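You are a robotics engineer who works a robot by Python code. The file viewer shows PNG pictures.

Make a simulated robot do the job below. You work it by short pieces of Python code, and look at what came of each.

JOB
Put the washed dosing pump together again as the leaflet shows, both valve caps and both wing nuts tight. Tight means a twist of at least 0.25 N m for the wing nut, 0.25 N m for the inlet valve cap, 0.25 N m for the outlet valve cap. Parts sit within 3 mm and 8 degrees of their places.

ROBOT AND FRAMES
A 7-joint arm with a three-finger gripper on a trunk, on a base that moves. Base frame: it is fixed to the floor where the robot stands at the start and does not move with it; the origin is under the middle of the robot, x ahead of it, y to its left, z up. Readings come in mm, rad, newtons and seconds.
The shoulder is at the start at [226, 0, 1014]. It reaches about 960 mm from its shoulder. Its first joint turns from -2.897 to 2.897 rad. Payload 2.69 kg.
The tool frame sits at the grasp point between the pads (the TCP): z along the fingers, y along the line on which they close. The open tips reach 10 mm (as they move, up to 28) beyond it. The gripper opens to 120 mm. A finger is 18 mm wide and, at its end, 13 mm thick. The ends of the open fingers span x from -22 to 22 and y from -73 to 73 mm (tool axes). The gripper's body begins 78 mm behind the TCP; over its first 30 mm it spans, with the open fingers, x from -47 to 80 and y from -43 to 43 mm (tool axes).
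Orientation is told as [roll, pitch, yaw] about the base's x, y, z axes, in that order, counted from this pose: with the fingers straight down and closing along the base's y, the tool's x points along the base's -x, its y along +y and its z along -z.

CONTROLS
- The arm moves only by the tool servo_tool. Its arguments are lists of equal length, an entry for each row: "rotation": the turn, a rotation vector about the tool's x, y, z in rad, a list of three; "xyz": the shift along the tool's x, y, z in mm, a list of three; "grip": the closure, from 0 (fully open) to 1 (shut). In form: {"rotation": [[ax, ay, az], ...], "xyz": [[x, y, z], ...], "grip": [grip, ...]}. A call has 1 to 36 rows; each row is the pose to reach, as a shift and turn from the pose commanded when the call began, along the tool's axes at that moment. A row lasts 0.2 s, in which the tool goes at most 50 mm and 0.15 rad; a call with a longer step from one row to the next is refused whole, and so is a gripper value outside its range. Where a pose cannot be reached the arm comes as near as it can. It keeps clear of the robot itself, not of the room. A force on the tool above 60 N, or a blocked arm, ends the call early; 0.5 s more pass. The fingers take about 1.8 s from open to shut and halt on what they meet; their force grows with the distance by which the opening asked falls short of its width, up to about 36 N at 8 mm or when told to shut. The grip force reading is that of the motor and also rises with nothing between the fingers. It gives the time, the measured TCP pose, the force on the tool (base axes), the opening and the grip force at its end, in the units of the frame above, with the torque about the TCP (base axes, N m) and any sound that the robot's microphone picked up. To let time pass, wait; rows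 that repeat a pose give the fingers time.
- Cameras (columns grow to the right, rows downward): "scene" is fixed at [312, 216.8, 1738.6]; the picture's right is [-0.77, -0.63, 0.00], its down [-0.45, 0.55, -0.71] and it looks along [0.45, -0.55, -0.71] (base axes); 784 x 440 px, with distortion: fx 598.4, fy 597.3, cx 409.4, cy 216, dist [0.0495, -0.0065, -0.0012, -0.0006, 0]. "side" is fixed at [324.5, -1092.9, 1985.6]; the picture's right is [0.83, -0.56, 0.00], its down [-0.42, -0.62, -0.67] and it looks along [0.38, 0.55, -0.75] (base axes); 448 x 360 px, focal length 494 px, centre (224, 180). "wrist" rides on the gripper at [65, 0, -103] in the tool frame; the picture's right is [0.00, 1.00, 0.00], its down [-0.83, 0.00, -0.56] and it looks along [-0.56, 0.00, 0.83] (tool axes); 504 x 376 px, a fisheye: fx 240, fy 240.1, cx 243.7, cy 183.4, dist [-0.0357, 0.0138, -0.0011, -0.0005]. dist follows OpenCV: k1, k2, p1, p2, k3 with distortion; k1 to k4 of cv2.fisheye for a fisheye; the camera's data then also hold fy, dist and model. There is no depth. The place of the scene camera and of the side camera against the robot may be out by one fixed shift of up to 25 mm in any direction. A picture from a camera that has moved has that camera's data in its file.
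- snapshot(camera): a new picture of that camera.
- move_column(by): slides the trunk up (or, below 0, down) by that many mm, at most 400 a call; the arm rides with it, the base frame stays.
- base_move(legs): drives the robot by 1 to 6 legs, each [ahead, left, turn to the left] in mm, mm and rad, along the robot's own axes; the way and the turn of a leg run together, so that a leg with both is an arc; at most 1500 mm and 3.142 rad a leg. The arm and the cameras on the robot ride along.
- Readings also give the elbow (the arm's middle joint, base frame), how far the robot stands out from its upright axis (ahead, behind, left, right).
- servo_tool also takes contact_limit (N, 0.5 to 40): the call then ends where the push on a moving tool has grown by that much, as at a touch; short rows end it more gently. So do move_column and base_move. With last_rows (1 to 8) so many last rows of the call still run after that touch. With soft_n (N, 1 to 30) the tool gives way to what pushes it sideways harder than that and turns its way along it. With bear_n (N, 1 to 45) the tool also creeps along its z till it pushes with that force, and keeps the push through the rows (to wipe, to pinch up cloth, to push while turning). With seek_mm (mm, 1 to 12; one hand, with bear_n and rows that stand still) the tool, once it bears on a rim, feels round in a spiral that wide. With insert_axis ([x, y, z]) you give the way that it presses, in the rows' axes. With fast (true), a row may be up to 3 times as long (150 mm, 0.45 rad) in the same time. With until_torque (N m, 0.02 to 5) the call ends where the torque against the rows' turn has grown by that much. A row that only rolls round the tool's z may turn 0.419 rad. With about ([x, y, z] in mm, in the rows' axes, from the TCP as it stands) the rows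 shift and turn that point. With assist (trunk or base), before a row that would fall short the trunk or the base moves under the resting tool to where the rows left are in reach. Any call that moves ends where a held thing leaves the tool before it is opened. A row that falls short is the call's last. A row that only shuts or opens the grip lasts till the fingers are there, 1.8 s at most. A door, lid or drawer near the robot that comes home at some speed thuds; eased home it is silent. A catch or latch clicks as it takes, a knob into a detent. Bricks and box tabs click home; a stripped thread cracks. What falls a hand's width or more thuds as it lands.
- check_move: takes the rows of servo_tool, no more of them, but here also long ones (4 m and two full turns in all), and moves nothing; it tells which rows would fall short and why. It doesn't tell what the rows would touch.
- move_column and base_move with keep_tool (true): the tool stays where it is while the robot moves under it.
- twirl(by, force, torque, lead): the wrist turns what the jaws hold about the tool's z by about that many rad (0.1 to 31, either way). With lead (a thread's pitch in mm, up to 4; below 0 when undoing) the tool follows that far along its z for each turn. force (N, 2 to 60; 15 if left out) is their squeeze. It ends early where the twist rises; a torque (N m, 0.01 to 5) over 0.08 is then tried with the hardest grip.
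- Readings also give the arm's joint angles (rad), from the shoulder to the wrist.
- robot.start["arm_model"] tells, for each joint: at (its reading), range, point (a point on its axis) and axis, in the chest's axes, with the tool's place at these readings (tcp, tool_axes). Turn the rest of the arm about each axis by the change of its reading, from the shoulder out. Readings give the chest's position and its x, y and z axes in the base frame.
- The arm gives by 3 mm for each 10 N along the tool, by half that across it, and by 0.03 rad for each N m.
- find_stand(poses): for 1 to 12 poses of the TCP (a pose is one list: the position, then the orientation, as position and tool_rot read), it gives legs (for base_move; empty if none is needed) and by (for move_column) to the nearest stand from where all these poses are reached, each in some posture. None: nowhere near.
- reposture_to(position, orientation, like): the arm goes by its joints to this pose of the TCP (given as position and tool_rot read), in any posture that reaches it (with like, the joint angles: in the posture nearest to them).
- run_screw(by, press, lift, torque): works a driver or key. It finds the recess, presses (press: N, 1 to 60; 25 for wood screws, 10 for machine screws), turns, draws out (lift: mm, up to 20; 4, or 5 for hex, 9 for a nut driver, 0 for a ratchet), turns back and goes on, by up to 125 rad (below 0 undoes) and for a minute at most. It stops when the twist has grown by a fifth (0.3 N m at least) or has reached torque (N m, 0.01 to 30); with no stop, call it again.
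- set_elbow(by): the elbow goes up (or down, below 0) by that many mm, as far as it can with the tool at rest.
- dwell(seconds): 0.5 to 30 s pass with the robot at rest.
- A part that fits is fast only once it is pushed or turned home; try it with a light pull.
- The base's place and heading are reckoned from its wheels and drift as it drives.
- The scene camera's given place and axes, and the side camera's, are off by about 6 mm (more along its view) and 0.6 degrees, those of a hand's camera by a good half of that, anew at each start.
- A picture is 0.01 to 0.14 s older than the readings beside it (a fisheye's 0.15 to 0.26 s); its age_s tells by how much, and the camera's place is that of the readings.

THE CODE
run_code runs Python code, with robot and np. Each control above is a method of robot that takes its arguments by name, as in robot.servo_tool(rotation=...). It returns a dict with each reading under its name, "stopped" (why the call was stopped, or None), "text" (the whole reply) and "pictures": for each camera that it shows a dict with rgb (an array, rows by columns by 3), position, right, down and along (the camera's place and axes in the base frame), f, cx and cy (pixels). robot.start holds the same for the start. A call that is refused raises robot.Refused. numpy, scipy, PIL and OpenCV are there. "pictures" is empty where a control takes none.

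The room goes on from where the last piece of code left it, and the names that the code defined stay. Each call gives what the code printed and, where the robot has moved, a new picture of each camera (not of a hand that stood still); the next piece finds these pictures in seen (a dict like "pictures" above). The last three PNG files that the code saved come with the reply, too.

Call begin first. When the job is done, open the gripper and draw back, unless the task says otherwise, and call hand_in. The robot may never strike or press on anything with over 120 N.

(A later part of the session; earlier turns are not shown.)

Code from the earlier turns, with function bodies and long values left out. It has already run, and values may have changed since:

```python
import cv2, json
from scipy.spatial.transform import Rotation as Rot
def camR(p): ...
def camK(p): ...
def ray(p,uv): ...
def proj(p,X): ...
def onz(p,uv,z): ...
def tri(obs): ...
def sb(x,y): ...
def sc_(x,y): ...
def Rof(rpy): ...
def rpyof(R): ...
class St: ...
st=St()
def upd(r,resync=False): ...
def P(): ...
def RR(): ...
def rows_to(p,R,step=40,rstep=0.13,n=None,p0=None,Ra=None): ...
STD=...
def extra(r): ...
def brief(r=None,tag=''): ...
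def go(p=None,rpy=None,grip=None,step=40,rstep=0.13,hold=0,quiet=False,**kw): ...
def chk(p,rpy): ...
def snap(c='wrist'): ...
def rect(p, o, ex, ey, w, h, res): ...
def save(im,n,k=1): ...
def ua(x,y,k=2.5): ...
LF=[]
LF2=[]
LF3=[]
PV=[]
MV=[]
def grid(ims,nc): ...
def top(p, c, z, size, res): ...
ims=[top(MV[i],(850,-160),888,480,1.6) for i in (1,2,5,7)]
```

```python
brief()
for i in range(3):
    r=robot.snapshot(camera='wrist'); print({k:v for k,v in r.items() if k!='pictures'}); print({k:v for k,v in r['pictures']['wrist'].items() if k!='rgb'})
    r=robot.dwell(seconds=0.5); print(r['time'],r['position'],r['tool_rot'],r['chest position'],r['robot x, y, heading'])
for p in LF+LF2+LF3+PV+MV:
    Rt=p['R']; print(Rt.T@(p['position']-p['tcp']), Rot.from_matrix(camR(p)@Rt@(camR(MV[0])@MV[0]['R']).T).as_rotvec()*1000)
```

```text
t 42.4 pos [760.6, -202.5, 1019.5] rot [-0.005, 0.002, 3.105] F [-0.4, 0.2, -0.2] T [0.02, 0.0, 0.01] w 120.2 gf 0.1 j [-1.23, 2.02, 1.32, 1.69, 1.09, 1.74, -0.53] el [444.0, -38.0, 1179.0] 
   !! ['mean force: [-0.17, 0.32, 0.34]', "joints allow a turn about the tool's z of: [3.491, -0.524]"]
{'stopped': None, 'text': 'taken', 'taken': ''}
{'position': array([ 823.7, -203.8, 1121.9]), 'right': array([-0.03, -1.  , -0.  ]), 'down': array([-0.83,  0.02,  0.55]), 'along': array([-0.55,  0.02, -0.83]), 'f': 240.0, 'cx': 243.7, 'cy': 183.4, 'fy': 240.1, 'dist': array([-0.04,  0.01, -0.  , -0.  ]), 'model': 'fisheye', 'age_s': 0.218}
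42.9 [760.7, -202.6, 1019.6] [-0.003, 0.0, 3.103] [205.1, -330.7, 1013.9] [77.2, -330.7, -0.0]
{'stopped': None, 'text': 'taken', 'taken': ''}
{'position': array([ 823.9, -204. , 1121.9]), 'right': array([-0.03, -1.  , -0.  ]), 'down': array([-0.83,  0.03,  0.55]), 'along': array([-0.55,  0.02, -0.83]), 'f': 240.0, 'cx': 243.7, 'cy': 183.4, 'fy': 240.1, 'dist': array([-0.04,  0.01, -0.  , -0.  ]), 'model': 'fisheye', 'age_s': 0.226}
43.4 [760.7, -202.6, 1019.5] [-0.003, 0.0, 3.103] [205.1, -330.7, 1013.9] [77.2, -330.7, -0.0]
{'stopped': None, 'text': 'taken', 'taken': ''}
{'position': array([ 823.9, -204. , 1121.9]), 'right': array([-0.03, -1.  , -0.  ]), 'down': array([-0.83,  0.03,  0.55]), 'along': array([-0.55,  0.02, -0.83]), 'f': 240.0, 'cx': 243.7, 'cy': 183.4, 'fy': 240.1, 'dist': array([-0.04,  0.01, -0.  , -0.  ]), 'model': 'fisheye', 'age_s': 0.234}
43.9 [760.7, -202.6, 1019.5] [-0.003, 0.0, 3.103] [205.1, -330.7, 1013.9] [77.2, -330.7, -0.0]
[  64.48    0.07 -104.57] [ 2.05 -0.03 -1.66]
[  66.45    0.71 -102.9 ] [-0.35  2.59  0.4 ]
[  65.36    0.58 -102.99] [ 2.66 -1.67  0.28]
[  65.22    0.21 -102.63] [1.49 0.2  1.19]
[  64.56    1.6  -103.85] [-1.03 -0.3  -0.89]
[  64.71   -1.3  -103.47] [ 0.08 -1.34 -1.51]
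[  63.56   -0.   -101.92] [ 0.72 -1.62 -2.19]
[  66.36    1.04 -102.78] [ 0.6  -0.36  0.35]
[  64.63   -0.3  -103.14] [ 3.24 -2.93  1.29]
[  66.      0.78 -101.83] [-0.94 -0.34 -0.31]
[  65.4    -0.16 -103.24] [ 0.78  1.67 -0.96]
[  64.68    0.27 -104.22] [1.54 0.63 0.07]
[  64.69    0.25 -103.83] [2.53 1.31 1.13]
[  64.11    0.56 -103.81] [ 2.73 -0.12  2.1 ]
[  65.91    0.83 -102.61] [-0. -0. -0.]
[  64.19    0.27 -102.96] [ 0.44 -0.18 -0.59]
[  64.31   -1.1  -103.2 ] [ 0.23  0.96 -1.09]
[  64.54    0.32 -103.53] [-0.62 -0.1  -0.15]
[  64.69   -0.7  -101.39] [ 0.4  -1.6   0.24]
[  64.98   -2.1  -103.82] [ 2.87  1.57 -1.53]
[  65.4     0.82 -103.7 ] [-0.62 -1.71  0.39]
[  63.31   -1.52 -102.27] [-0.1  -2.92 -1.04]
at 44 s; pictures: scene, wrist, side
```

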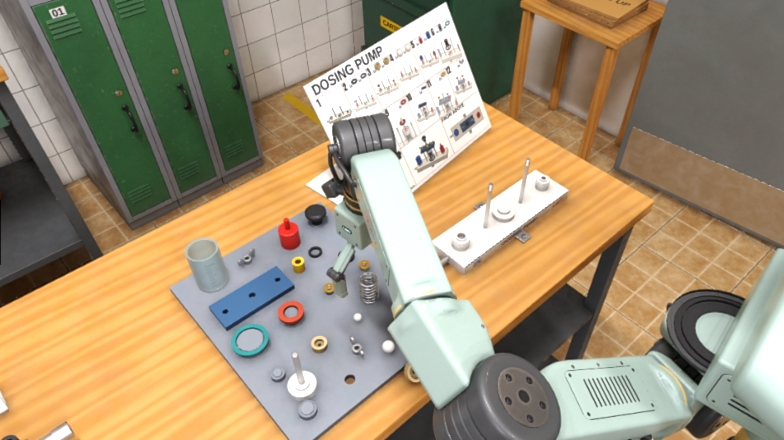

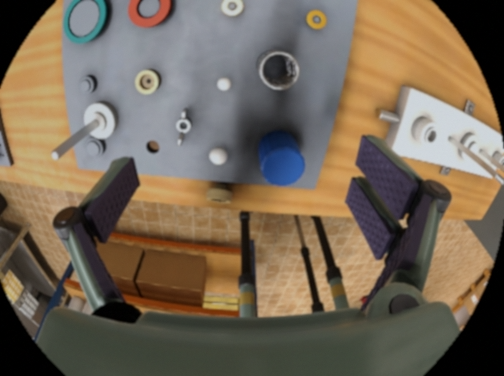

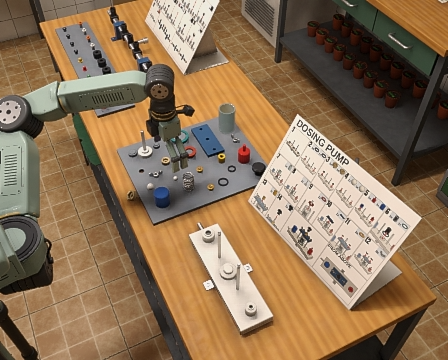

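```python
from scipy.optimize import least_squares
from scipy.ndimage import map_coordinates, gaussian_filter1d
FE={'red':lambda i:i[...,0]-(i[...,1]+i[...,2])/2,'green':lambda i:i[...,1]-i[...,0],'yel':lambda i:(i[...,0]+i[...,1])/2-i[...,2],
    'dark':lambda i:-i.mean(-1),'lum':lambda i:i.mean(-1),'blue':lambda i:i[...,2]-i[...,0]}
def samp(p,X,feat):
    uv=proj(p,X.reshape(-1,3)); f=FE[feat](p['rgb'].astype(float))
    return map_coordinates(f,[uv[:,1],uv[:,0]],order=3,mode='nearest').reshape(X.shape[:-1])
def circfit(p,c,r0,feat,tol=3,mode='edge',it=3,ang=None,fixr=False,ex=(1,0,0),ey=(0,1,0)):
    # feat is high inside the circle (edge), high outside (inner) or high on it (ridge)
    c=np.array(c,float); r=r0; ex=np.array(ex,float);ey=np.array(ey,float)
    a=np.linspace(0,2*np.pi,72,endpoint=False) if ang is None else np.radians(ang)
    for k in range(it):
        t=tol if k==0 else min(tol,2.0)
        rs=r+np.arange(-t-1,t+1.01,0.1); u=np.cos(a)[:,None]*ex+np.sin(a)[:,None]*ey
        v=samp(p,c+u[:,None,:]*rs[None,:,None],feat)
        g={'edge':-gaussian_filter1d(v,4,axis=1,order=1,mode='nearest'),'inner':gaussian_filter1d(v,4,axis=1,order=1,mode='nearest'),'ridge':gaussian_filter1d(v,8,axis=1,mode='nearest')}[mode]
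        i=g[:,10:-10].argmax(1)+10; rr=rs[i]; q=np.c_[np.cos(a)*rr,np.sin(a)*rr]
        f=lambda x:np.hypot(q[:,0]-x[0],q[:,1]-x[1])-(r0 if fixr else x[2])
        so=least_squares(f,[0,0,r],loss='cauchy',f_scale=0.4)
        c=c+so.x[0]*ex+so.x[1]*ey; r=r0 if fixr else so.x[2]
    return c,r,float(np.median(abs(so.fun)))
def mt(x,y,o=(0,0)): return (850+240-(y-o[1])/1.6,-160+240-(x-o[0])/1.6)
O=(768,0)
FEAT={'or_s':[(*mt(1282,239,O),886),9.6,'dark','ridge'],'or_b':[(*mt(1328,320,O),886),12.6,'dark','ridge'],
'red':[(*mt(1079,347,O),891),22,'red','edge'],'green':[(*mt(955,330,O),891),30,'green','edge'],
'w1':[(*mt(1207,367,O),892),9.5,'yel','edge'],'w2':[(*mt(1333,385,O),892),9.5,'yel','edge'],
'seat_s':[(*mt(1063,476,O),891),13.5,'yel','edge'],'ball_s':[(*mt(1189,494,O),890),6.5,'lum','edge'],'ball_b':[(*mt(400,621),892),9.5,'lum','edge'],
'hole':[(*mt(284,605),884),8,'dark','edge']}
fm=np.zeros((376,504),np.uint8)
cv2.fillPoly(fm,[np.array([[135,150],[145,185],[115,245],[150,305],[350,305],[370,262],[340,205],[358,130],[385,130],[455,185],[450,300],[504,376],[0,376],[45,300],[48,210]])],1)
cv2.fillPoly(fm,[np.array([[145,150],[145,185],[115,245],[150,305],[350,305],[370,262],[340,205],[350,130],[250,100]])],0)
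def vis(p,c,r):
    a=np.linspace(0,6.28,16); uv=proj(p,np.array(c)+np.c_[np.cos(a),np.sin(a),0*a]*(r+2))
    if uv[:,0].min()<3 or uv[:,0].max()>500 or uv[:,1].min()<3 or uv[:,1].max()>305: return False
    if np.hypot(*(uv-[243.7,183.4]).T).max()>235: return False
    return not fm[uv[:,1].astype(int),uv[:,0].astype(int)].any()
OBS=[]
for k,(c,r,fe,mo) in FEAT.items():
    for i,p in enumerate(MV):
        if not vis(p,c,r): continue
        cc,rr,e=circfit(p,c,r,fe,tol=5 if r>9 else 4,mode=mo,it=4)
        print(k,i,cc,round(rr,2),round(e,2))
        if e<0.45 and abs(rr-r)<1.5: OBS.append((k,i,proj(p,cc)))
```

```text
or_s 0 [ 938.47 -243.57  886.  ] 10.19 0.11
or_s 1 [ 936.67 -240.05  886.  ] 10.07 0.11
or_s 2 [ 941.09 -242.    886.  ] 10.26 0.1
or_s 3 [ 945.07 -241.48  886.  ] 10.27 0.1
or_s 4 [ 943.99 -242.17  886.  ] 10.2 0.1
or_s 5 [ 946.7  -242.81  886.  ] 10.28 0.09
or_b 0 [ 887.75 -272.58  886.  ] 13.15 0.1
or_b 1 [ 886.15 -268.59  886.  ] 13.08 0.1
or_b 2 [ 890.35 -270.56  886.  ] 13.2 0.1
or_b 3 [ 895.14 -270.24  886.  ] 12.46 0.2
or_b 4 [ 893.52 -270.99  886.  ] 13.15 0.09
or_b 5 [ 896.06 -272.17  886.  ] 13.21 0.01
red 1 [ 871.26 -114.07  891.  ] 22.34 0.31
red 2 [ 871.96 -115.42  891.  ] 22.37 0.2
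red 4 [ 873.44 -117.02  891.  ] 22.21 0.11
red 5 [ 875.84 -115.16  891.  ] 22.59 0.21
red 6 [ 875.57 -115.19  891.  ] 22.56 0.29
green 4 [883.79 -39.24 891.  ] 29.86 0.29
green 5 [886.08 -36.57 891.  ] 30.35 0.4
green 6 [886.85 -36.45 891.  ] 30.33 0.39
w1 0 [ 856.64 -195.76  892.  ] 9.78 0.23
w1 1 [ 855.92 -193.06  892.  ] 9.68 0.31
w1 2 [ 858.8  -194.96  892.  ] 9.77 0.09
w1 4 [ 861.28 -196.1   892.  ] 9.7 0.1
w1 5 [ 863.55 -196.15  892.  ] 9.76 0.1
w1 6 [ 863.21 -196.37  892.  ] 11.37 0.11
w2 0 [ 845.6  -273.41  892.  ] 9.69 0.12
w2 1 [ 845.02 -270.64  892.  ] 9.55 0.3
w2 2 [ 847.54 -272.68  892.  ] 9.66 0.1
w2 4 [ 850.48 -273.59  892.  ] 9.57 0.1
w2 7 [ 851.88 -271.    892.  ] 9.59 0.1
seat_s 1 [ 790.41 -104.02  891.  ] 13.08 0.21
seat_s 2 [ 792.52 -105.74  891.  ] 13.13 0.2
seat_s 4 [ 794.51 -107.81  891.  ] 13.14 0.21
seat_s 5 [ 795.79 -107.52  891.  ] 13.68 0.52
seat_s 6 [ 796.49 -105.86  891.  ] 13.38 0.3
seat_s 7 [ 795.51 -104.82  891.  ] 13.51 0.38
ball_s 0 [ 778.69 -184.38  890.  ] 6.0 0.1
ball_s 1 [ 777.78 -181.41  890.  ] 6.42 0.2
ball_s 2 [ 781.05 -183.66  890.  ] 6.53 0.09
ball_s 4 [ 783.98 -185.1   890.  ] 6.7 0.1
ball_s 5 [ 785.71 -186.34  890.  ] 6.92 0.13
ball_s 6 [ 785.01 -184.76  890.  ] 6.09 0.2
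ball_s 7 [ 784.75 -182.36  890.  ] 6.17 0.1
ball_b 0 [ 701.19 -172.99  892.  ] 9.25 0.11
ball_b 1 [ 701.11 -170.27  892.  ] 9.47 0.1
ball_b 5 [ 707.89 -175.69  892.  ] 10.1 0.35
ball_b 6 [ 706.91 -173.3   892.  ] 9.55 0.2
ball_b 7 [ 706.85 -171.62  892.  ] 9.4 0.1
hole 0 [712.61 -99.17 884.  ] 7.53 0.1
hole 1 [711.87 -94.98 884.  ] 7.74 0.1
hole 4 [713.6  -97.19 884.  ] 2.81 0.3
hole 5 [714.22 -98.89 884.  ] 2.87 0.48
hole 6 [709.22 -98.88 884.  ] 8.6 0.94
hole 7 [714.03 -95.19 884.  ] 2.81 0.35
at 44 s; pictures: none, as the robot has not moved
```

```python
st.cp=P(); st.cR=RR()
def blend(a):
    st.cp=st.cp+a*(P()-st.cp); st.cR=Rot.from_rotvec(a*Rot.from_matrix(RR()@st.cR.T).as_rotvec()).as_matrix()@st.cR
def extra(r): return [l for l in r['text'].split('\n') if l.strip() and not l.startswith(STD+('joints allow',))]
def brief(r=None,tag=''):
    r=r or st.last
    print(tag,'t',r['time'],'pos',r['position'],'rot',r['tool_rot'],'F',r['wrist_force'],'T',r['wrist_torque'],'w',r['gripper_width'],'gf',r['gripper_force'],'j',np.round(r['joint angles'],2).tolist(),*extra(r))
def isbad(r): return bool(r['stopped']) or 'out of reach' in r['text']
def go(p=None,rpy=None,grip=None,step=35,rstep=0.12,hold=0,quiet=False,a=None,R=None,**kw):
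    p=st.cp.copy() if p is None else np.array(p,float)
    if R is None: R=st.cR.copy() if rpy is None else Rof(rpy)
    if grip is not None: st.grip=float(grip)
    dist=np.linalg.norm(p-st.cp)
    while True:
        ro,xy=rows_to(p,R,step,rstep,p0=st.cp,Ra=st.cR)
        more=len(ro)+hold>36
        if more: ro,xy=ro[:30],xy[:30]
        else: ro+= [ro[-1]]*hold; xy+=[xy[-1]]*hold
        r=upd(robot.servo_tool(rotation=ro,xyz=xy,grip=[st.grip]*len(ro),**kw))
        bad=isbad(r)
        if bad: blend(1.0)
        else:
            st.cp=st.cp+st.cR@np.array(xy[-1]); st.cR=st.cR@Rot.from_rotvec(ro[-1]).as_matrix()
            st.dev=(P()-st.cp,Rot.from_matrix(RR()@st.cR.T).as_rotvec())
            blend((0.25 if dist>25 else 0) if a is None else a)
        if bad or not more: break
    if not quiet or bad: brief(r)
    return r
def rel(d,**kw): return go(st.cp+np.array(d,float),**kw)
for pp,rpy in [([820,-190,1000],[0,0,3.1]),([840,-200,1000],[0.3,0,2.3]),([850,-210,1000],[0,-0.35,1.6]),([860,-210,1000],[-0.3,0,1.2]),([870,-200,1000],[0.3,-0.1,0.6]),([880,-200,1000],[0,-0.45,0.3]),([870,-210,990],[0,0.15,0.3]),([880,-220,975],[0,0,0.3])]:
    r=go(pp,rpy,step=30,hold=2,a=0.4); print(st.dev[0],st.dev[1]*1000); MV.append(snap())
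    if isbad(r): break
save(grid([p['rgb'] for p in MV[8:]],3),'a.png')
```

```text
t 45.4 pos [819.7, -189.1, 1001.9] rot [0.003, -0.005, 3.093] F [-0.6, -0.3, -0.2] T [-0.01, 0.0, 0.0] w 120.2 gf 0.1 j [-1.08, 1.99, 1.43, 1.48, 1.16, 1.74, -0.42] mean force: [0.54, 0.06, -0.06]
[-0.3  0.9  1.9] [-2.77  5.13 -6.99]
 t 47.5 pos [841.4, -200.9, 999.4] rot [0.309, -0.001, 2.3] F [-0.4, 0.2, 0.0] T [0.04, -0.02, 0.03] w 120.2 gf 0.0 j [-0.88, 1.88, 1.44, 1.11, 1.07, 1.97, 0.47] mean force: [0.01, 0.13, 0.2]
[ 1.4 -0.9 -0.6] [-5.25  7.38  0.  ]
 t 49.6 pos [848.7, -208.6, 999.2] rot [-0.006, -0.347, 1.607] F [0.3, -1.2, 0.1] T [0.01, -0.04, -0.01] w 120.2 gf 0.1 j [-0.86, 2.0, 1.5, 1.46, 1.44, 1.89, 0.97] mean force: [0.12, 0.02, 0.16]
[-1.3  1.4 -0.8] [-2.81 -5.73  4.95]
 t 51.5 pos [859.3, -208.8, 1001.2] rot [-0.302, -0.003, 1.198] F [0.3, -0.4, 0.3] T [0.01, 0.01, -0.01] w 120.2 gf 0.0 j [-1.11, 1.79, 1.24, 1.6, 1.38, 1.59, 1.39] mean force: [-0.11, 0.14, 0.34]
[-0.7  1.2  1.2] [ 2.07 -2.95 -2.  ]
 t 53.4 pos [869.4, -200.7, 1000.2] rot [0.297, -0.099, 0.601] F [-0.5, 1.1, 0.5] T [0.0, -0.02, 0.04] w 120.2 gf 0.1 j [-0.77, 1.94, 1.5, 1.25, 1.47, 1.97, 2.06] mean force: [0.24, 0.52, -0.1]
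[-0.6 -0.7  0.2] [-3.03 -0.86  0.7 ]
 t 55.0 pos [880.5, -200.4, 998.9] rot [0.002, -0.449, 0.298] F [-0.4, 0.2, 0.4] T [0.04, -0.02, 0.02] w 120.2 gf 0.0 j [-1.1, 1.84, 1.3, 1.71, 1.62, 1.53, 2.2] mean force: [0.14, -0.22, -0.04]
[ 0.5 -0.4 -1.1] [ 1.43  1.49 -1.13]
 t 56.4 pos [870.7, -211.4, 989.6] rot [0.003, 0.151, 0.296] F [-0.1, -0.2, -0.3] T [0.01, 0.01, 0.03] w 120.2 gf 0.0 j [-0.8, 1.88, 1.44, 1.12, 1.24, 1.94, 2.45] mean force: [0.31, 0.44, -0.01]
[ 0.7 -1.4 -0.4] [ 2.54  1.83 -4.45]
 t 57.3 pos [878.0, -219.3, 975.6] rot [-0.003, 0.002, 0.297] F [-0.1, 0.3, 0.3] T [0.0, -0.02, 0.02] w 120.2 gf 0.1 j [-0.87, 1.87, 1.43, 1.29, 1.31, 1.78, 2.37] mean force: [0.19, -0.35, -0.31]
[-2.   0.7  0.6] [-3.46  1.03 -3.  ]
at 57 s; pictures: scene, wrist, side, a.png
```

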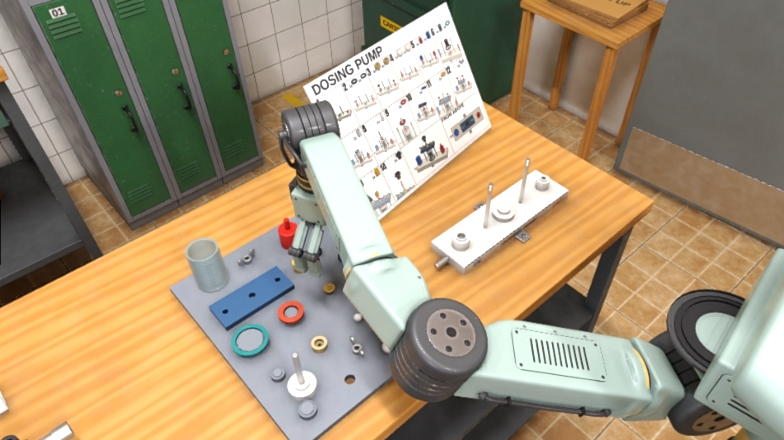

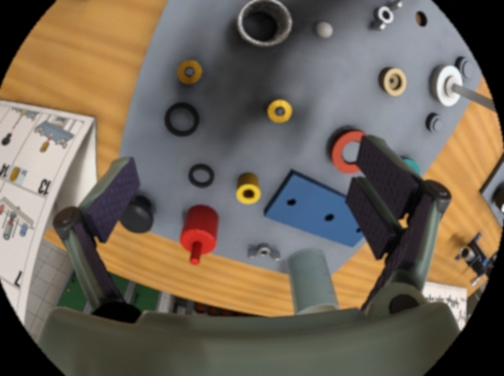

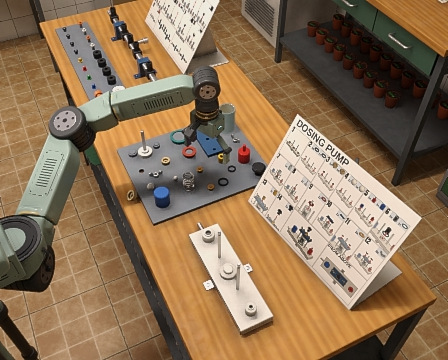

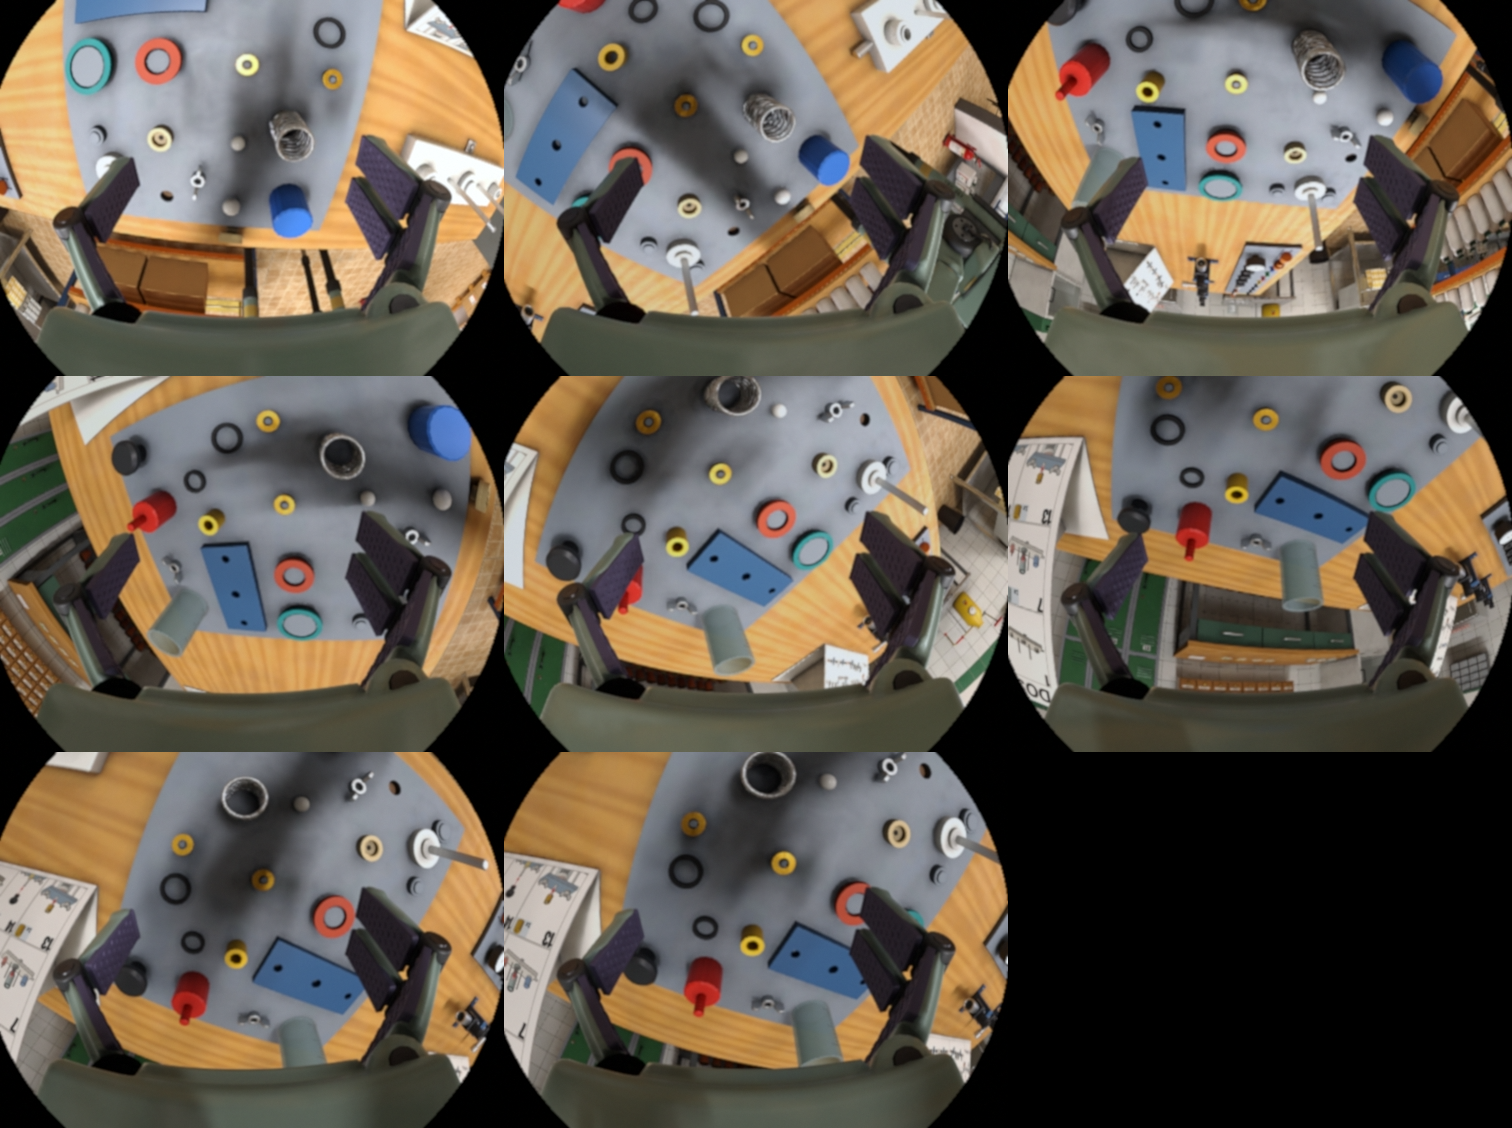

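```python
ALL=LF+LF2+LF3+PV+MV
C0=np.array([65,0,-103.]); CR0=Rot.from_matrix(np.array([camR(p)@p['R'] for p in ALL])).mean().as_matrix()
print(np.mean([p['R'].T@(p['position']-p['tcp']) for p in ALL],0),CR0.round(4).tolist())
def toolpose(p):
    # mean of the pose reading and the pose that the camera's data imply
    if 'raw' not in p: p['raw']=(np.array(p['position'],float),camR(p))
    cp,cR=p['raw']; R2=Rot.from_matrix(cR.T@CR0).as_matrix()
    R=Rot.from_matrix(np.array([p['R'],R2])).mean().as_matrix()
    return (p['tcp']+cp-R@C0)/2,R
HE=np.zeros(6)
def setcam(p,t,R,he=None):
    he=HE if he is None else he
    q=dict(p); M=Rot.from_rotvec(he[3:]).as_matrix()@CR0@R.T
    q['position']=t+R@(C0+he[:3]); q['right'],q['down'],q['along']=M; q['t']=t; q['Rt']=R; return q
def cal(p): return setcam(p,*toolpose(p))
def bundle(pics,obs,pts,fixhe=False,sp=0.45,sr=0.001,fixed=()):
    names=[k for k in pts if k not in fixed]; n=len(pics); tp=[toolpose(p) for p in pics]
    by=[[(k,uv) for k,j,uv in obs if j==i] for i in range(n)]
    def unpack(x):
        he=HE if fixhe else np.r_[x[:3],x[3:6]/1000]; d=x[6:6+6*n].reshape(n,6); X=dict(pts); X.update(zip(names,x[6+6*n:].reshape(-1,3)))
        cams=[setcam(pics[i],tp[i][0]+d[i,:3],Rot.from_rotvec(d[i,3:]/1000).as_matrix()@tp[i][1],he) for i in range(n)]
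        return he,d,X,cams
    def f(x):
        he,d,X,cams=unpack(x); r=[x[:3]/4,x[3:6]/8,(d[:,:3]/sp).ravel(),(d[:,3:]/1000/sr).ravel()]
        for i in range(n):
            if by[i]: r.append(((proj(cams[i],np.array([X[k] for k,_ in by[i]]))-np.array([uv for _,uv in by[i]]))/0.25).ravel())
        r.append(np.concatenate([(X[k]-pts[k])/30 for k in names]) if names else np.zeros(0))
        return np.concatenate(r)
    x0=np.r_[HE[:3],HE[3:]*1000,np.zeros(6*n),np.concatenate([pts[k] for k in names]) if names else []]
    so=least_squares(f,x0,loss='soft_l1',f_scale=1.5)
    cov=np.linalg.inv(so.jac.T@so.jac)
    return unpack(so.x)+(so,np.sqrt(np.diag(cov)))
OB=[o for o in OBS if o[0]!='hole']
pts={k:np.array(v[0],float) for k,v in FEAT.items() if k!='hole'}
he,d,X,cams,so,sd=bundle(MV[:8],OB,pts); HE=he; print(he[:3],he[3:]*1000,sd[:6])
RAD={'or_s':10.2,'or_b':13.15,'red':22.3,'green':30.2,'w1':9.7,'w2':9.6,'seat_s':13.2,'ball_s':6.4,'ball_b':9.4}
for itn in range(2):
    OB=[]
    for k in X:
        for i,p in enumerate(MV):
            q=cal(p) if itn==0 else cams[i]
            if not vis(q,X[k],RAD[k]): continue
            cc,rr,e=circfit(q,X[k],RAD[k],FEAT[k][2],tol=2.5,mode=FEAT[k][3],it=3)
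            if e<0.42 and abs(rr-RAD[k])<0.6: OB.append((k,i,proj(q,cc)))
    he,d,X,cams,so,sd=bundle(MV,OB,X); HE=he; print(len(OB),he[:3],he[3:]*1000,sd[:6])
print('pose dev sd',d.std(0))
for k in X: print(k,X[k],np.round([np.linalg.norm(proj(cams[i],X[k])-uv) for kk,i,uv in OB if kk==k],1))
```

```text
[  64.67    0.04 -102.95] [[0.0049, 1.0, 0.0002], [-0.8314, 0.0042, -0.5557], [-0.5557, 0.0025, 0.8314]]
[-2.47 -1.03  0.  ] [-2.29 -2.88 -5.98] [0.71 0.68 3.22 2.56 2.64 2.86]
87 [-1.9  -0.95  2.88] [-1.21 -1.95 -5.57] [0.41 0.42 0.8  1.54 1.83 2.03]
87 [-1.72 -1.04  3.04] [-0.78 -2.25 -5.76] [0.42 0.42 0.8  1.55 1.84 2.07]
pose dev sd [0.44 0.59 0.36 0.32 0.3  1.48]
or_s [ 948.6  -242.76  874.27] [0.1 0.1 0.2 0.1 0.4 0.4 0.3 0.2 0.2 0.2 0.1]
or_b [ 896.53 -272.51  873.55] [0.1 0.1 0.1 0.2 0.2 0.4 0.3 0.3 0.5 0.2 0.1 0.2]
red [ 874.76 -114.24  886.94] [0.2 0.1 0.2 0.3 0.1 0.3 0.2 0.1 0.1 0.2]
green [887.06 -32.51 882.94] [0.2 0.3 0.1 0.1 0.2]
w1 [ 862.89 -194.08  883.22] [0.1 0.1 0.1 0.  0.2 0.1 0.1 0.1 0.3 0.1 0.3]
w2 [ 851.17 -273.69  883.2 ] [0.1 0.1 0.2 0.  0.5 0.6 0.2 0.1 0.  0.  0.2]
seat_s [ 794.96 -102.85  883.82] [0.1 0.  0.1 0.3 0.3 0.3 0.2 0.1 0.1 0.1 0.1]
ball_s [ 783.04 -181.95  880.34] [0.2 0.2 0.2 0.3 0.2 0.1 0.1 0.1 0.2 0.3 0.3]
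ball_b [ 703.52 -170.37  883.74] [0.  0.2 0.1 0.2 0.2]
at 57 s; pictures: none, as the robot has not moved
```

```python
MAP={k:v.copy() for k,v in X.items()}; MVc=cams
go([825,-152,975],[0,0,0.3],quiet=True)
def setgrip(g,n=1,quiet=False):
    st.grip=float(g); r=upd(robot.servo_tool(rotation=[[0,0,0]]*n,xyz=[[0,0,0]]*n,grip=[st.grip]*n))
    if not quiet: brief(r)
    return r
GV=[]
for g in (0.3,0.5,0.7,0.8,0.9,1.0):
    r=setgrip(g,2,quiet=True); print(g,r['gripper_width'],r['gripper_force']); GV.append(snap())
save(grid([p['rgb'] for p in GV],3),'a.png',1.1)
```

```text
0.3 84.0 0.1
0.5 60.0 0.1
0.7 36.1 0.1
0.8 24.0 0.1
0.9 11.9 0.2
1.0 0.1 27.3
at 64 s; pictures: scene, wrist, side, a.png
```

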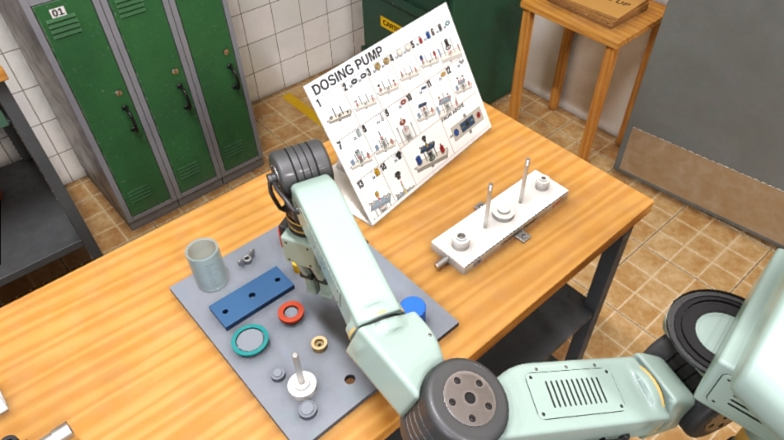

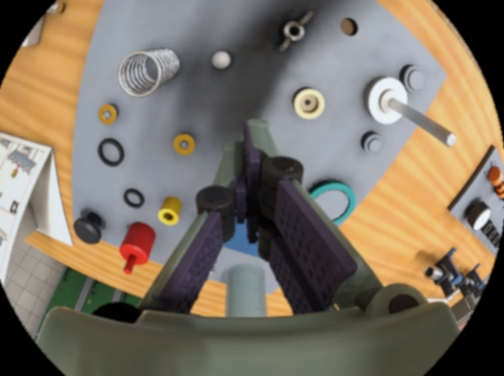

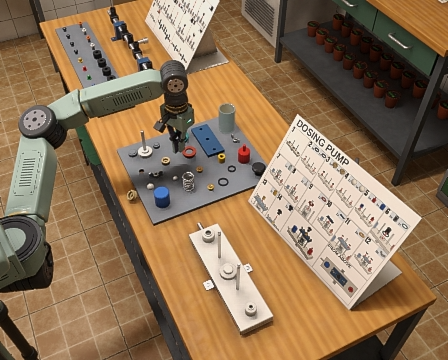

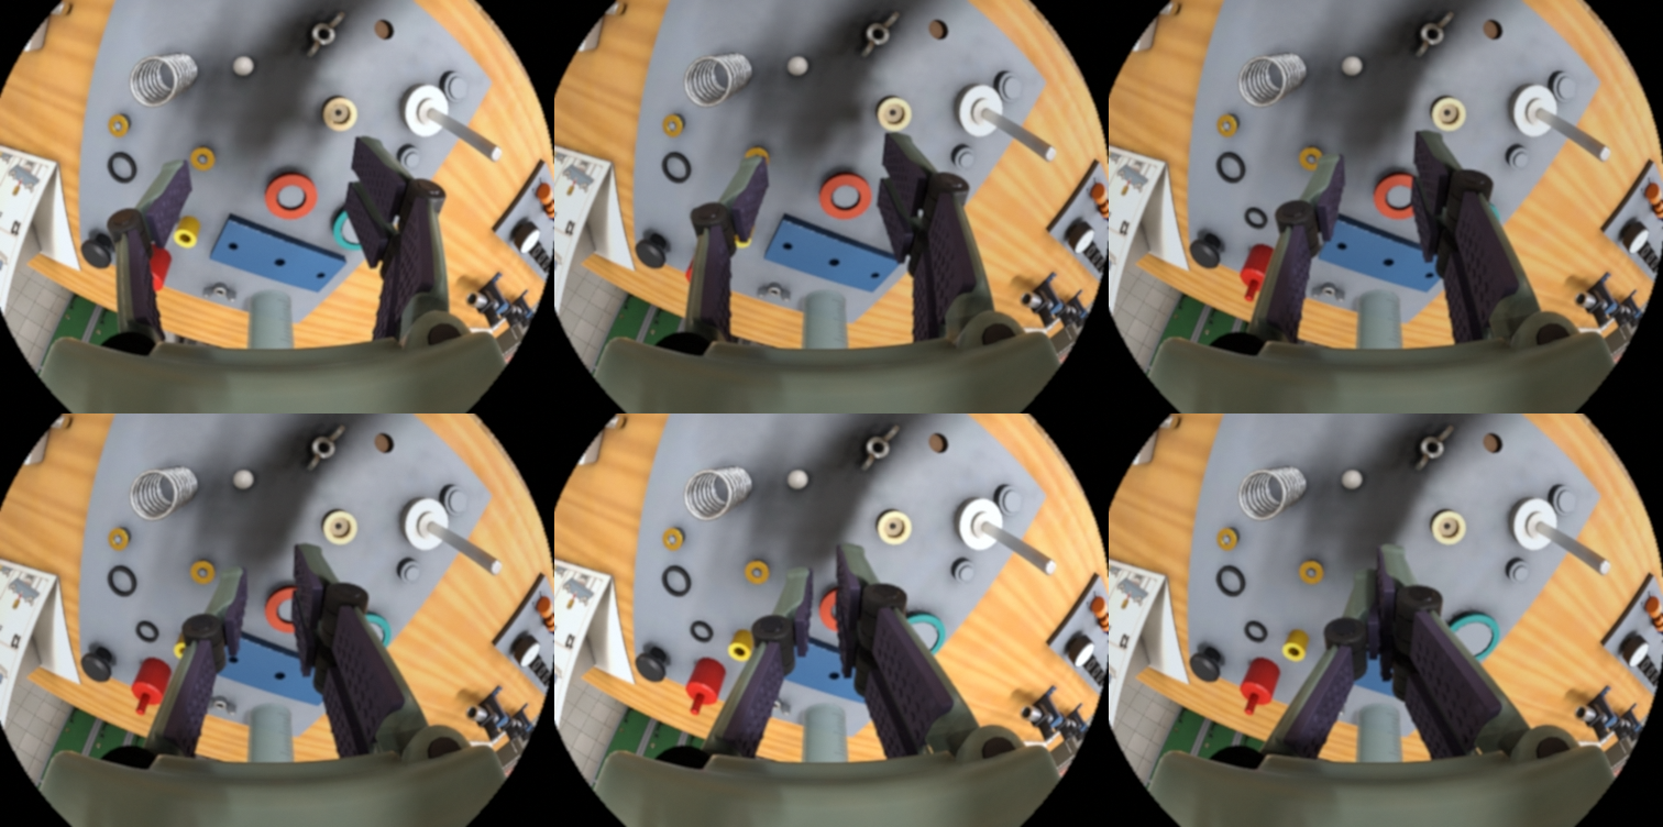

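```python
def tcam(p): return setcam(p,np.zeros(3),np.eye(3))
def annot(im,res,x0,y0,sx=1,sy=1,stepmm=10,col=(0,255,0)):
    im=np.ascontiguousarray(im).copy(); h,w=im.shape[:2]; ov=im.copy()
    for ax,(n,o,sg) in enumerate(((w,x0,sx),(h,y0,sy))):
        lo,hi=sorted((o,o+sg*n/res))
        for v in np.arange(np.ceil(lo/stepmm)*stepmm,hi,stepmm):
            i=int(round((v-o)*sg*res-.5))
            if ax==0: cv2.line(ov,(i,0),(i,h),col,1); cv2.putText(im,'%g'%v,(i+2,12),0,0.4,col,1);cv2.putText(ov,'%g'%v,(i+2,12),0,0.4,col,1)
            else: cv2.line(ov,(0,i),(w,i),col,1); cv2.putText(im,'%g'%v,(2,i-2),0,0.4,col,1);cv2.putText(ov,'%g'%v,(2,i-2),0,0.4,col,1)
    return cv2.addWeighted(im,0.65,ov,0.35,0)
def gam(im,g=0.6): return (255*(im/255.)**g).astype(np.uint8)
ims=[]
for sg in (-1,1):
  for p in [MV[-1],GV[0],GV[1],GV[2]]:
    q=tcam(p); ims.append(annot(gam(rect(q,[-32,sg*p['w']/2,-35],[1,0,0],[0,0,1],64,75,6)),6,-32,-35))
save(grid(ims,4),'a.png')
setgrip(0.72,1)
```

```text
t 64.7 pos [825.9, -150.7, 975.0] rot [-0.003, -0.001, 0.302] F [0.5, -0.6, -0.2] T [0.01, 0.02, 0.02] w 34.2 gf 0.1 j [-1.1, 1.86, 1.38, 1.45, 1.3, 1.79, 2.42] mean force: [-0.11, 0.03, -0.23]
at 65 s; pictures: scene, wrist, side, a.png
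```

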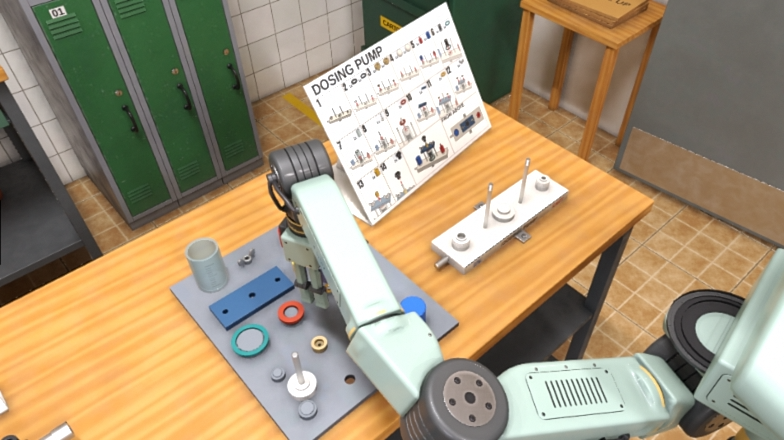

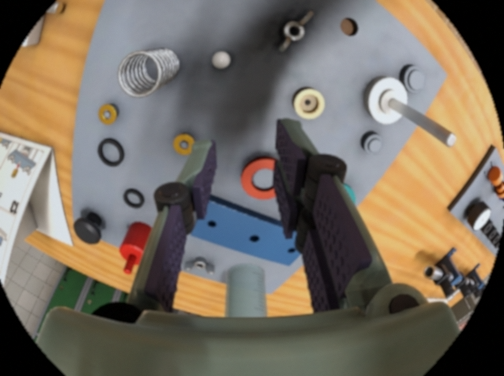

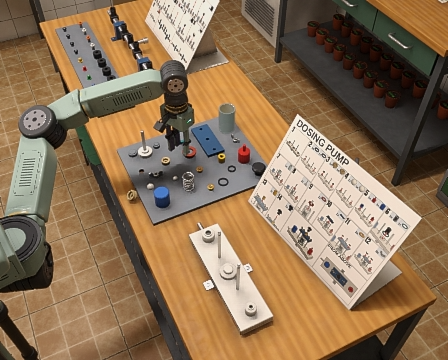

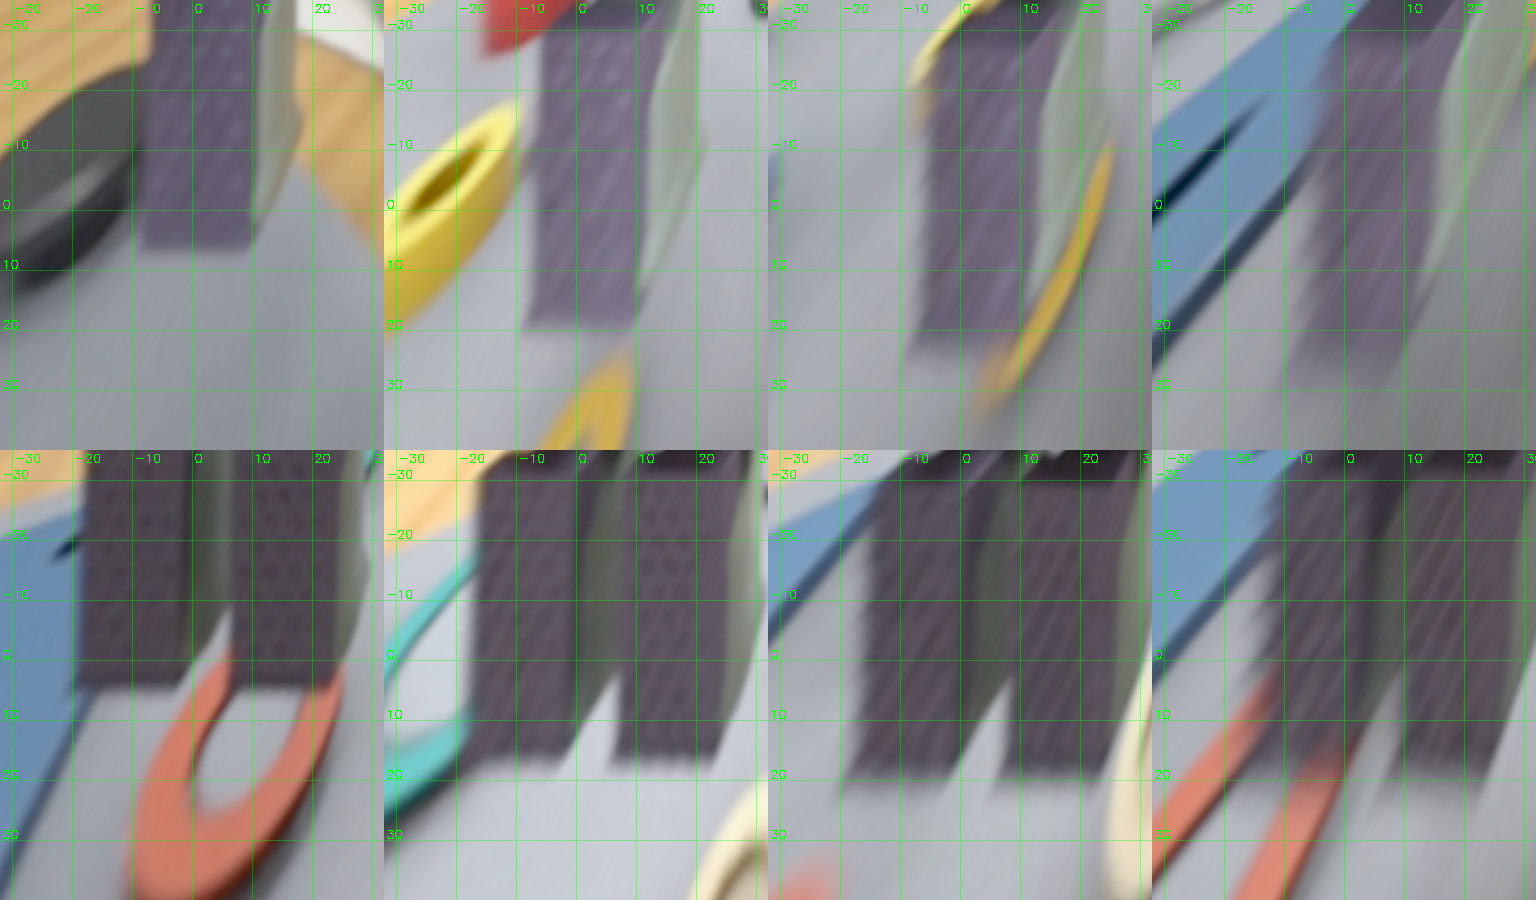

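```python
def W(w): return float(np.clip(1-w/120,0,1))
def touch(d,lim=3,step=1.0,**kw):
    # guarded straight move by d (base axes)
    return go(st.cp+np.array(d,float),step=step,contact_limit=lim,a=0,**kw)
go([825,-152,915],[0,0,0.3],step=15,hold=1)
p=snap(); 
r=touch([0,0,-24],lim=3,step=1.0)
r=upd(robot.dwell(seconds=0.6)); brief(r)
p2=snap()
```

```text
t 66.4 pos [823.9, -151.7, 915.0] rot [-0.003, -0.001, 0.302] F [-0.1, -0.2, 1.0] T [0.02, 0.01, 0.03] w 34.2 gf 0.0 j [-1.12, 1.78, 1.44, 1.54, 1.36, 1.71, 2.39]
 t 70.5 pos [824.1, -150.9, 900.5] rot [-0.003, -0.001, 0.302] F [-0.1, -0.2, 0.3] T [0.02, 0.04, 0.01] w 34.2 gf 0.0 j [-1.12, 1.76, 1.45, 1.55, 1.38, 1.69, 2.39] stopped in row 18: the force on the tool changed by as much as was asked; the commanded pose now lies on the row's line, as far along as the tool got
 t 71.1 pos [824.1, -150.9, 900.5] rot [-0.003, -0.001, 0.302] F [0.1, -0.3, -0.5] T [0.0, 0.0, -0.02] w 34.2 gf 0.0 j [-1.12, 1.76, 1.45, 1.55, 1.38, 1.69, 2.39] mean force: [-0.06, -0.06, 0.33]
at 71 s; pictures: scene, wrist, side
```

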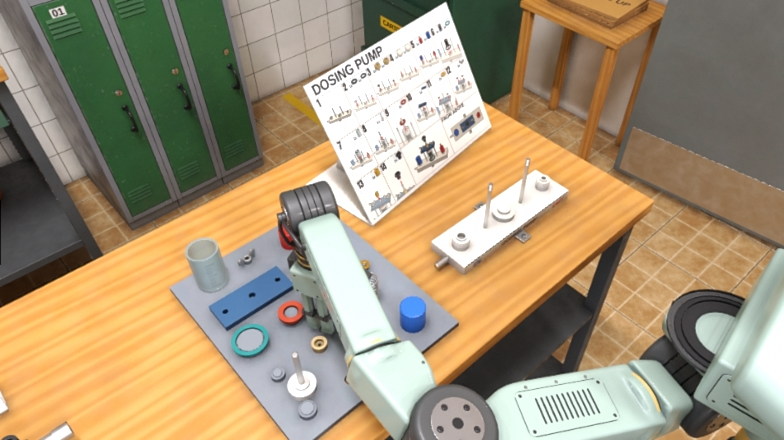

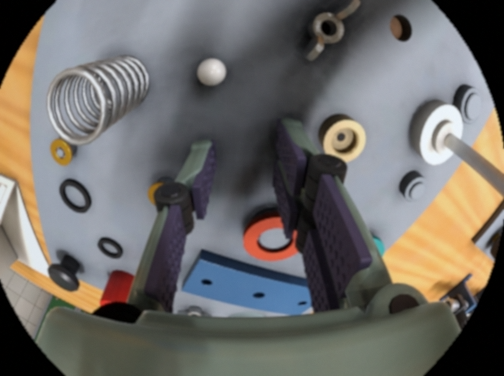

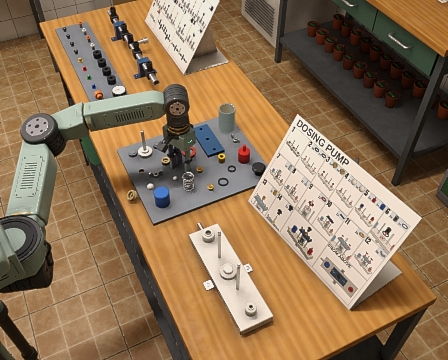

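```python
def mf(r):
    return np.array(r.get('mean force',r['wrist_force']),float)
def locate(p,MAP=MAP,names=None):
    q=cal(p); ob=[]
    for k in (names or MAP):
        if k not in RAD or not vis(q,MAP[k],RAD[k]): continue
        cc,rr,e=circfit(q,MAP[k],RAD[k],FEAT[k][2],tol=2.5,mode=FEAT[k][3],it=3)
        if e<0.42 and abs(rr-RAD[k])<0.6: ob.append((k,0,proj(q,cc)))
    return ob
for i in range(5):
    r=rel([0,0,-0.5],hold=3,quiet=True); print(st.cp,r['position'],mf(r),r['wrist_torque'])
    if mf(r)[2]>5: break
r=rel([0,0,3],hold=3,quiet=True); print(st.cp,r['position'],mf(r),r['wrist_torque'])
```

```text
[ 824.1 -150.9  900. ] [824.2, -150.9, 900.5] [ 0.04 -0.16  0.08] [0.02, 0.01, 0.0]
[ 824.1 -150.9  899.5] [824.2, -151.0, 900.5] [0.13 0.09 2.44] [0.05, 0.03, 0.01]
[ 824.1 -150.9  899. ] [824.4, -151.9, 901.6] [1.21 0.45 4.5 ] [0.07, 0.04, 0.01]
[ 824.1 -150.9  898.5] [824.4, -151.9, 901.6] [0.49 0.41 4.37] [0.09, 0.04, -0.03]
[ 824.1 -150.9  898. ] [824.5, -151.8, 901.6] [-1.79 -1.39  4.54] [0.06, 0.01, 0.0]
[ 824.1 -150.9  901. ] [825.7, -150.7, 900.2] [0.01 0.33 0.2 ] [-0.01, 0.01, -0.02]
at 76 s; pictures: scene, wrist, side
```

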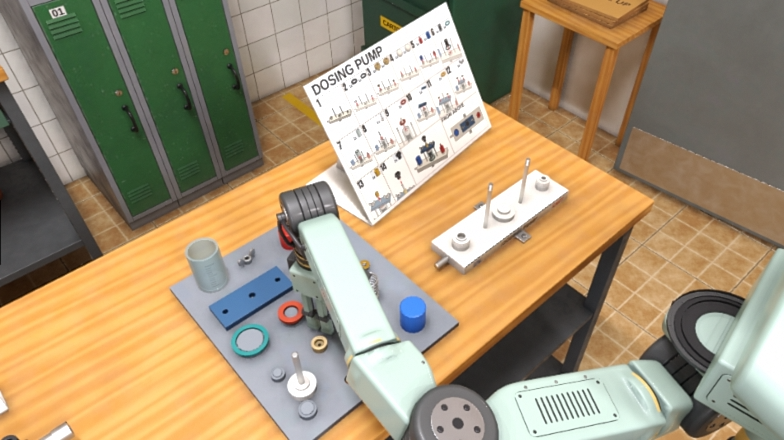

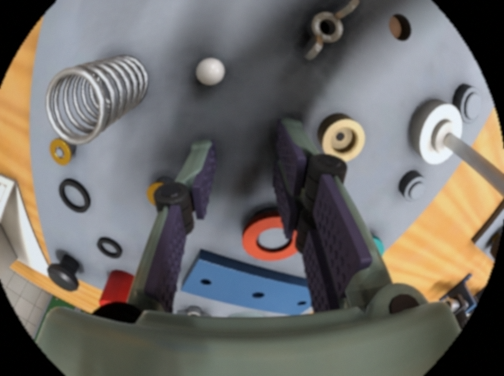

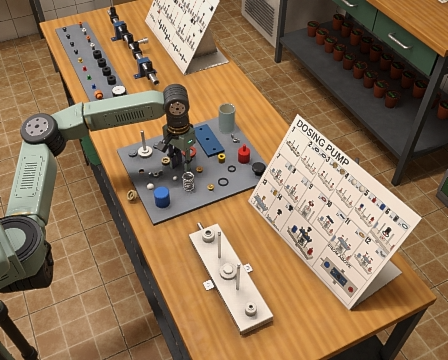

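```python
go([825,-152,1000],[0,0,0.3],quiet=True)
setgrip(W(90),1,True)
go([790,-330,1050],[0,0,0],quiet=True)
for pp,rpy in [([780,-420,1040],[0,0,-0.15]),([700,-425,1040],[0,0,-0.15]),([740,-480,1040],[0,0,1.42]),([730,-560,1040],[0,0,1.42]),([715,-660,1040],[0,0,1.42]),([710,-660,1040],[0,0,2.6]),([715,-550,1040],[0,0,3.0]),([720,-430,1040],[0,0,3.0])]:
    r=go(pp,rpy,step=30,hold=2); PV.append(snap())
    if isbad(r): break
save(grid([p['rgb'] for p in PV[5:]],3),'a.png',1.1)
```

```text
t 81.5 pos [782.6, -419.9, 1039.0] rot [0.006, 0.005, -0.151] F [-0.1, 0.7, -0.8] T [-0.06, 0.01, -0.01] w 90.4 gf 0.0 j [-0.7, 1.99, 1.28, 1.6, 1.13, 1.83, 2.27] mean force: [0.53, -0.34, 0.05]
 t 82.6 pos [701.0, -425.4, 1038.5] rot [0.0, 0.001, -0.15] F [0.3, -0.2, -0.4] T [0.01, 0.0, 0.02] w 90.4 gf 0.1 j [-0.84, 2.01, 1.16, 1.87, 1.02, 1.79, 2.1] mean force: [-0.99, 0.06, 0.01]
 t 85.8 pos [739.2, -481.6, 1040.6] rot [0.003, 0.004, 1.414] F [-0.9, -0.7, -1.1] T [0.02, -0.02, 0.01] w 90.4 gf 0.1 j [-0.63, 2.03, 1.26, 1.7, 1.06, 1.78, 0.53] mean force: [0.2, -0.11, 0.06]
 t 87.1 pos [729.7, -561.2, 1038.9] rot [-0.003, -0.004, 1.421] F [0.7, 0.3, -0.1] T [0.01, 0.03, -0.02] w 90.4 gf 0.0 j [-0.42, 2.04, 1.31, 1.62, 1.09, 1.78, 0.41] mean force: [0.21, -0.31, 0.13]
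 t 88.5 pos [714.2, -660.3, 1041.5] rot [-0.001, -0.004, 1.421] F [0.1, 0.8, -0.3] T [0.0, 0.03, 0.01] w 90.4 gf 0.2 j [-0.13, 2.06, 1.41, 1.44, 1.1, 1.78, 0.32] mean force: [0.08, -0.63, 0.26]
 t 90.9 pos [710.6, -660.3, 1039.7] rot [0.002, 0.0, 2.602] F [0.3, -0.7, 0.2] T [0.01, 0.0, -0.02] w 90.4 gf 0.1 j [-0.13, 2.04, 1.38, 1.46, 1.12, 1.78, -0.88] mean force: [-0.24, -0.08, 0.05]
 t 92.3 pos [712.4, -551.4, 1038.8] rot [0.001, 0.001, 3.0] F [0.4, 0.0, -0.3] T [0.02, 0.01, 0.0] w 90.4 gf 0.1 j [-0.46, 2.02, 1.26, 1.69, 1.08, 1.79, -1.21] mean force: [-0.05, 0.47, 0.09]
 t 93.8 pos [718.9, -430.0, 1040.3] rot [0.001, 0.001, 2.998] F [-0.3, -0.1, -1.0] T [0.0, -0.01, 0.02] w 90.4 gf 0.2 j [-0.76, 1.95, 1.15, 1.81, 1.09, 1.86, -1.05] mean force: [0.11, 0.4, -0.13]
at 94 s; pictures: scene, wrist, side, a.png
```

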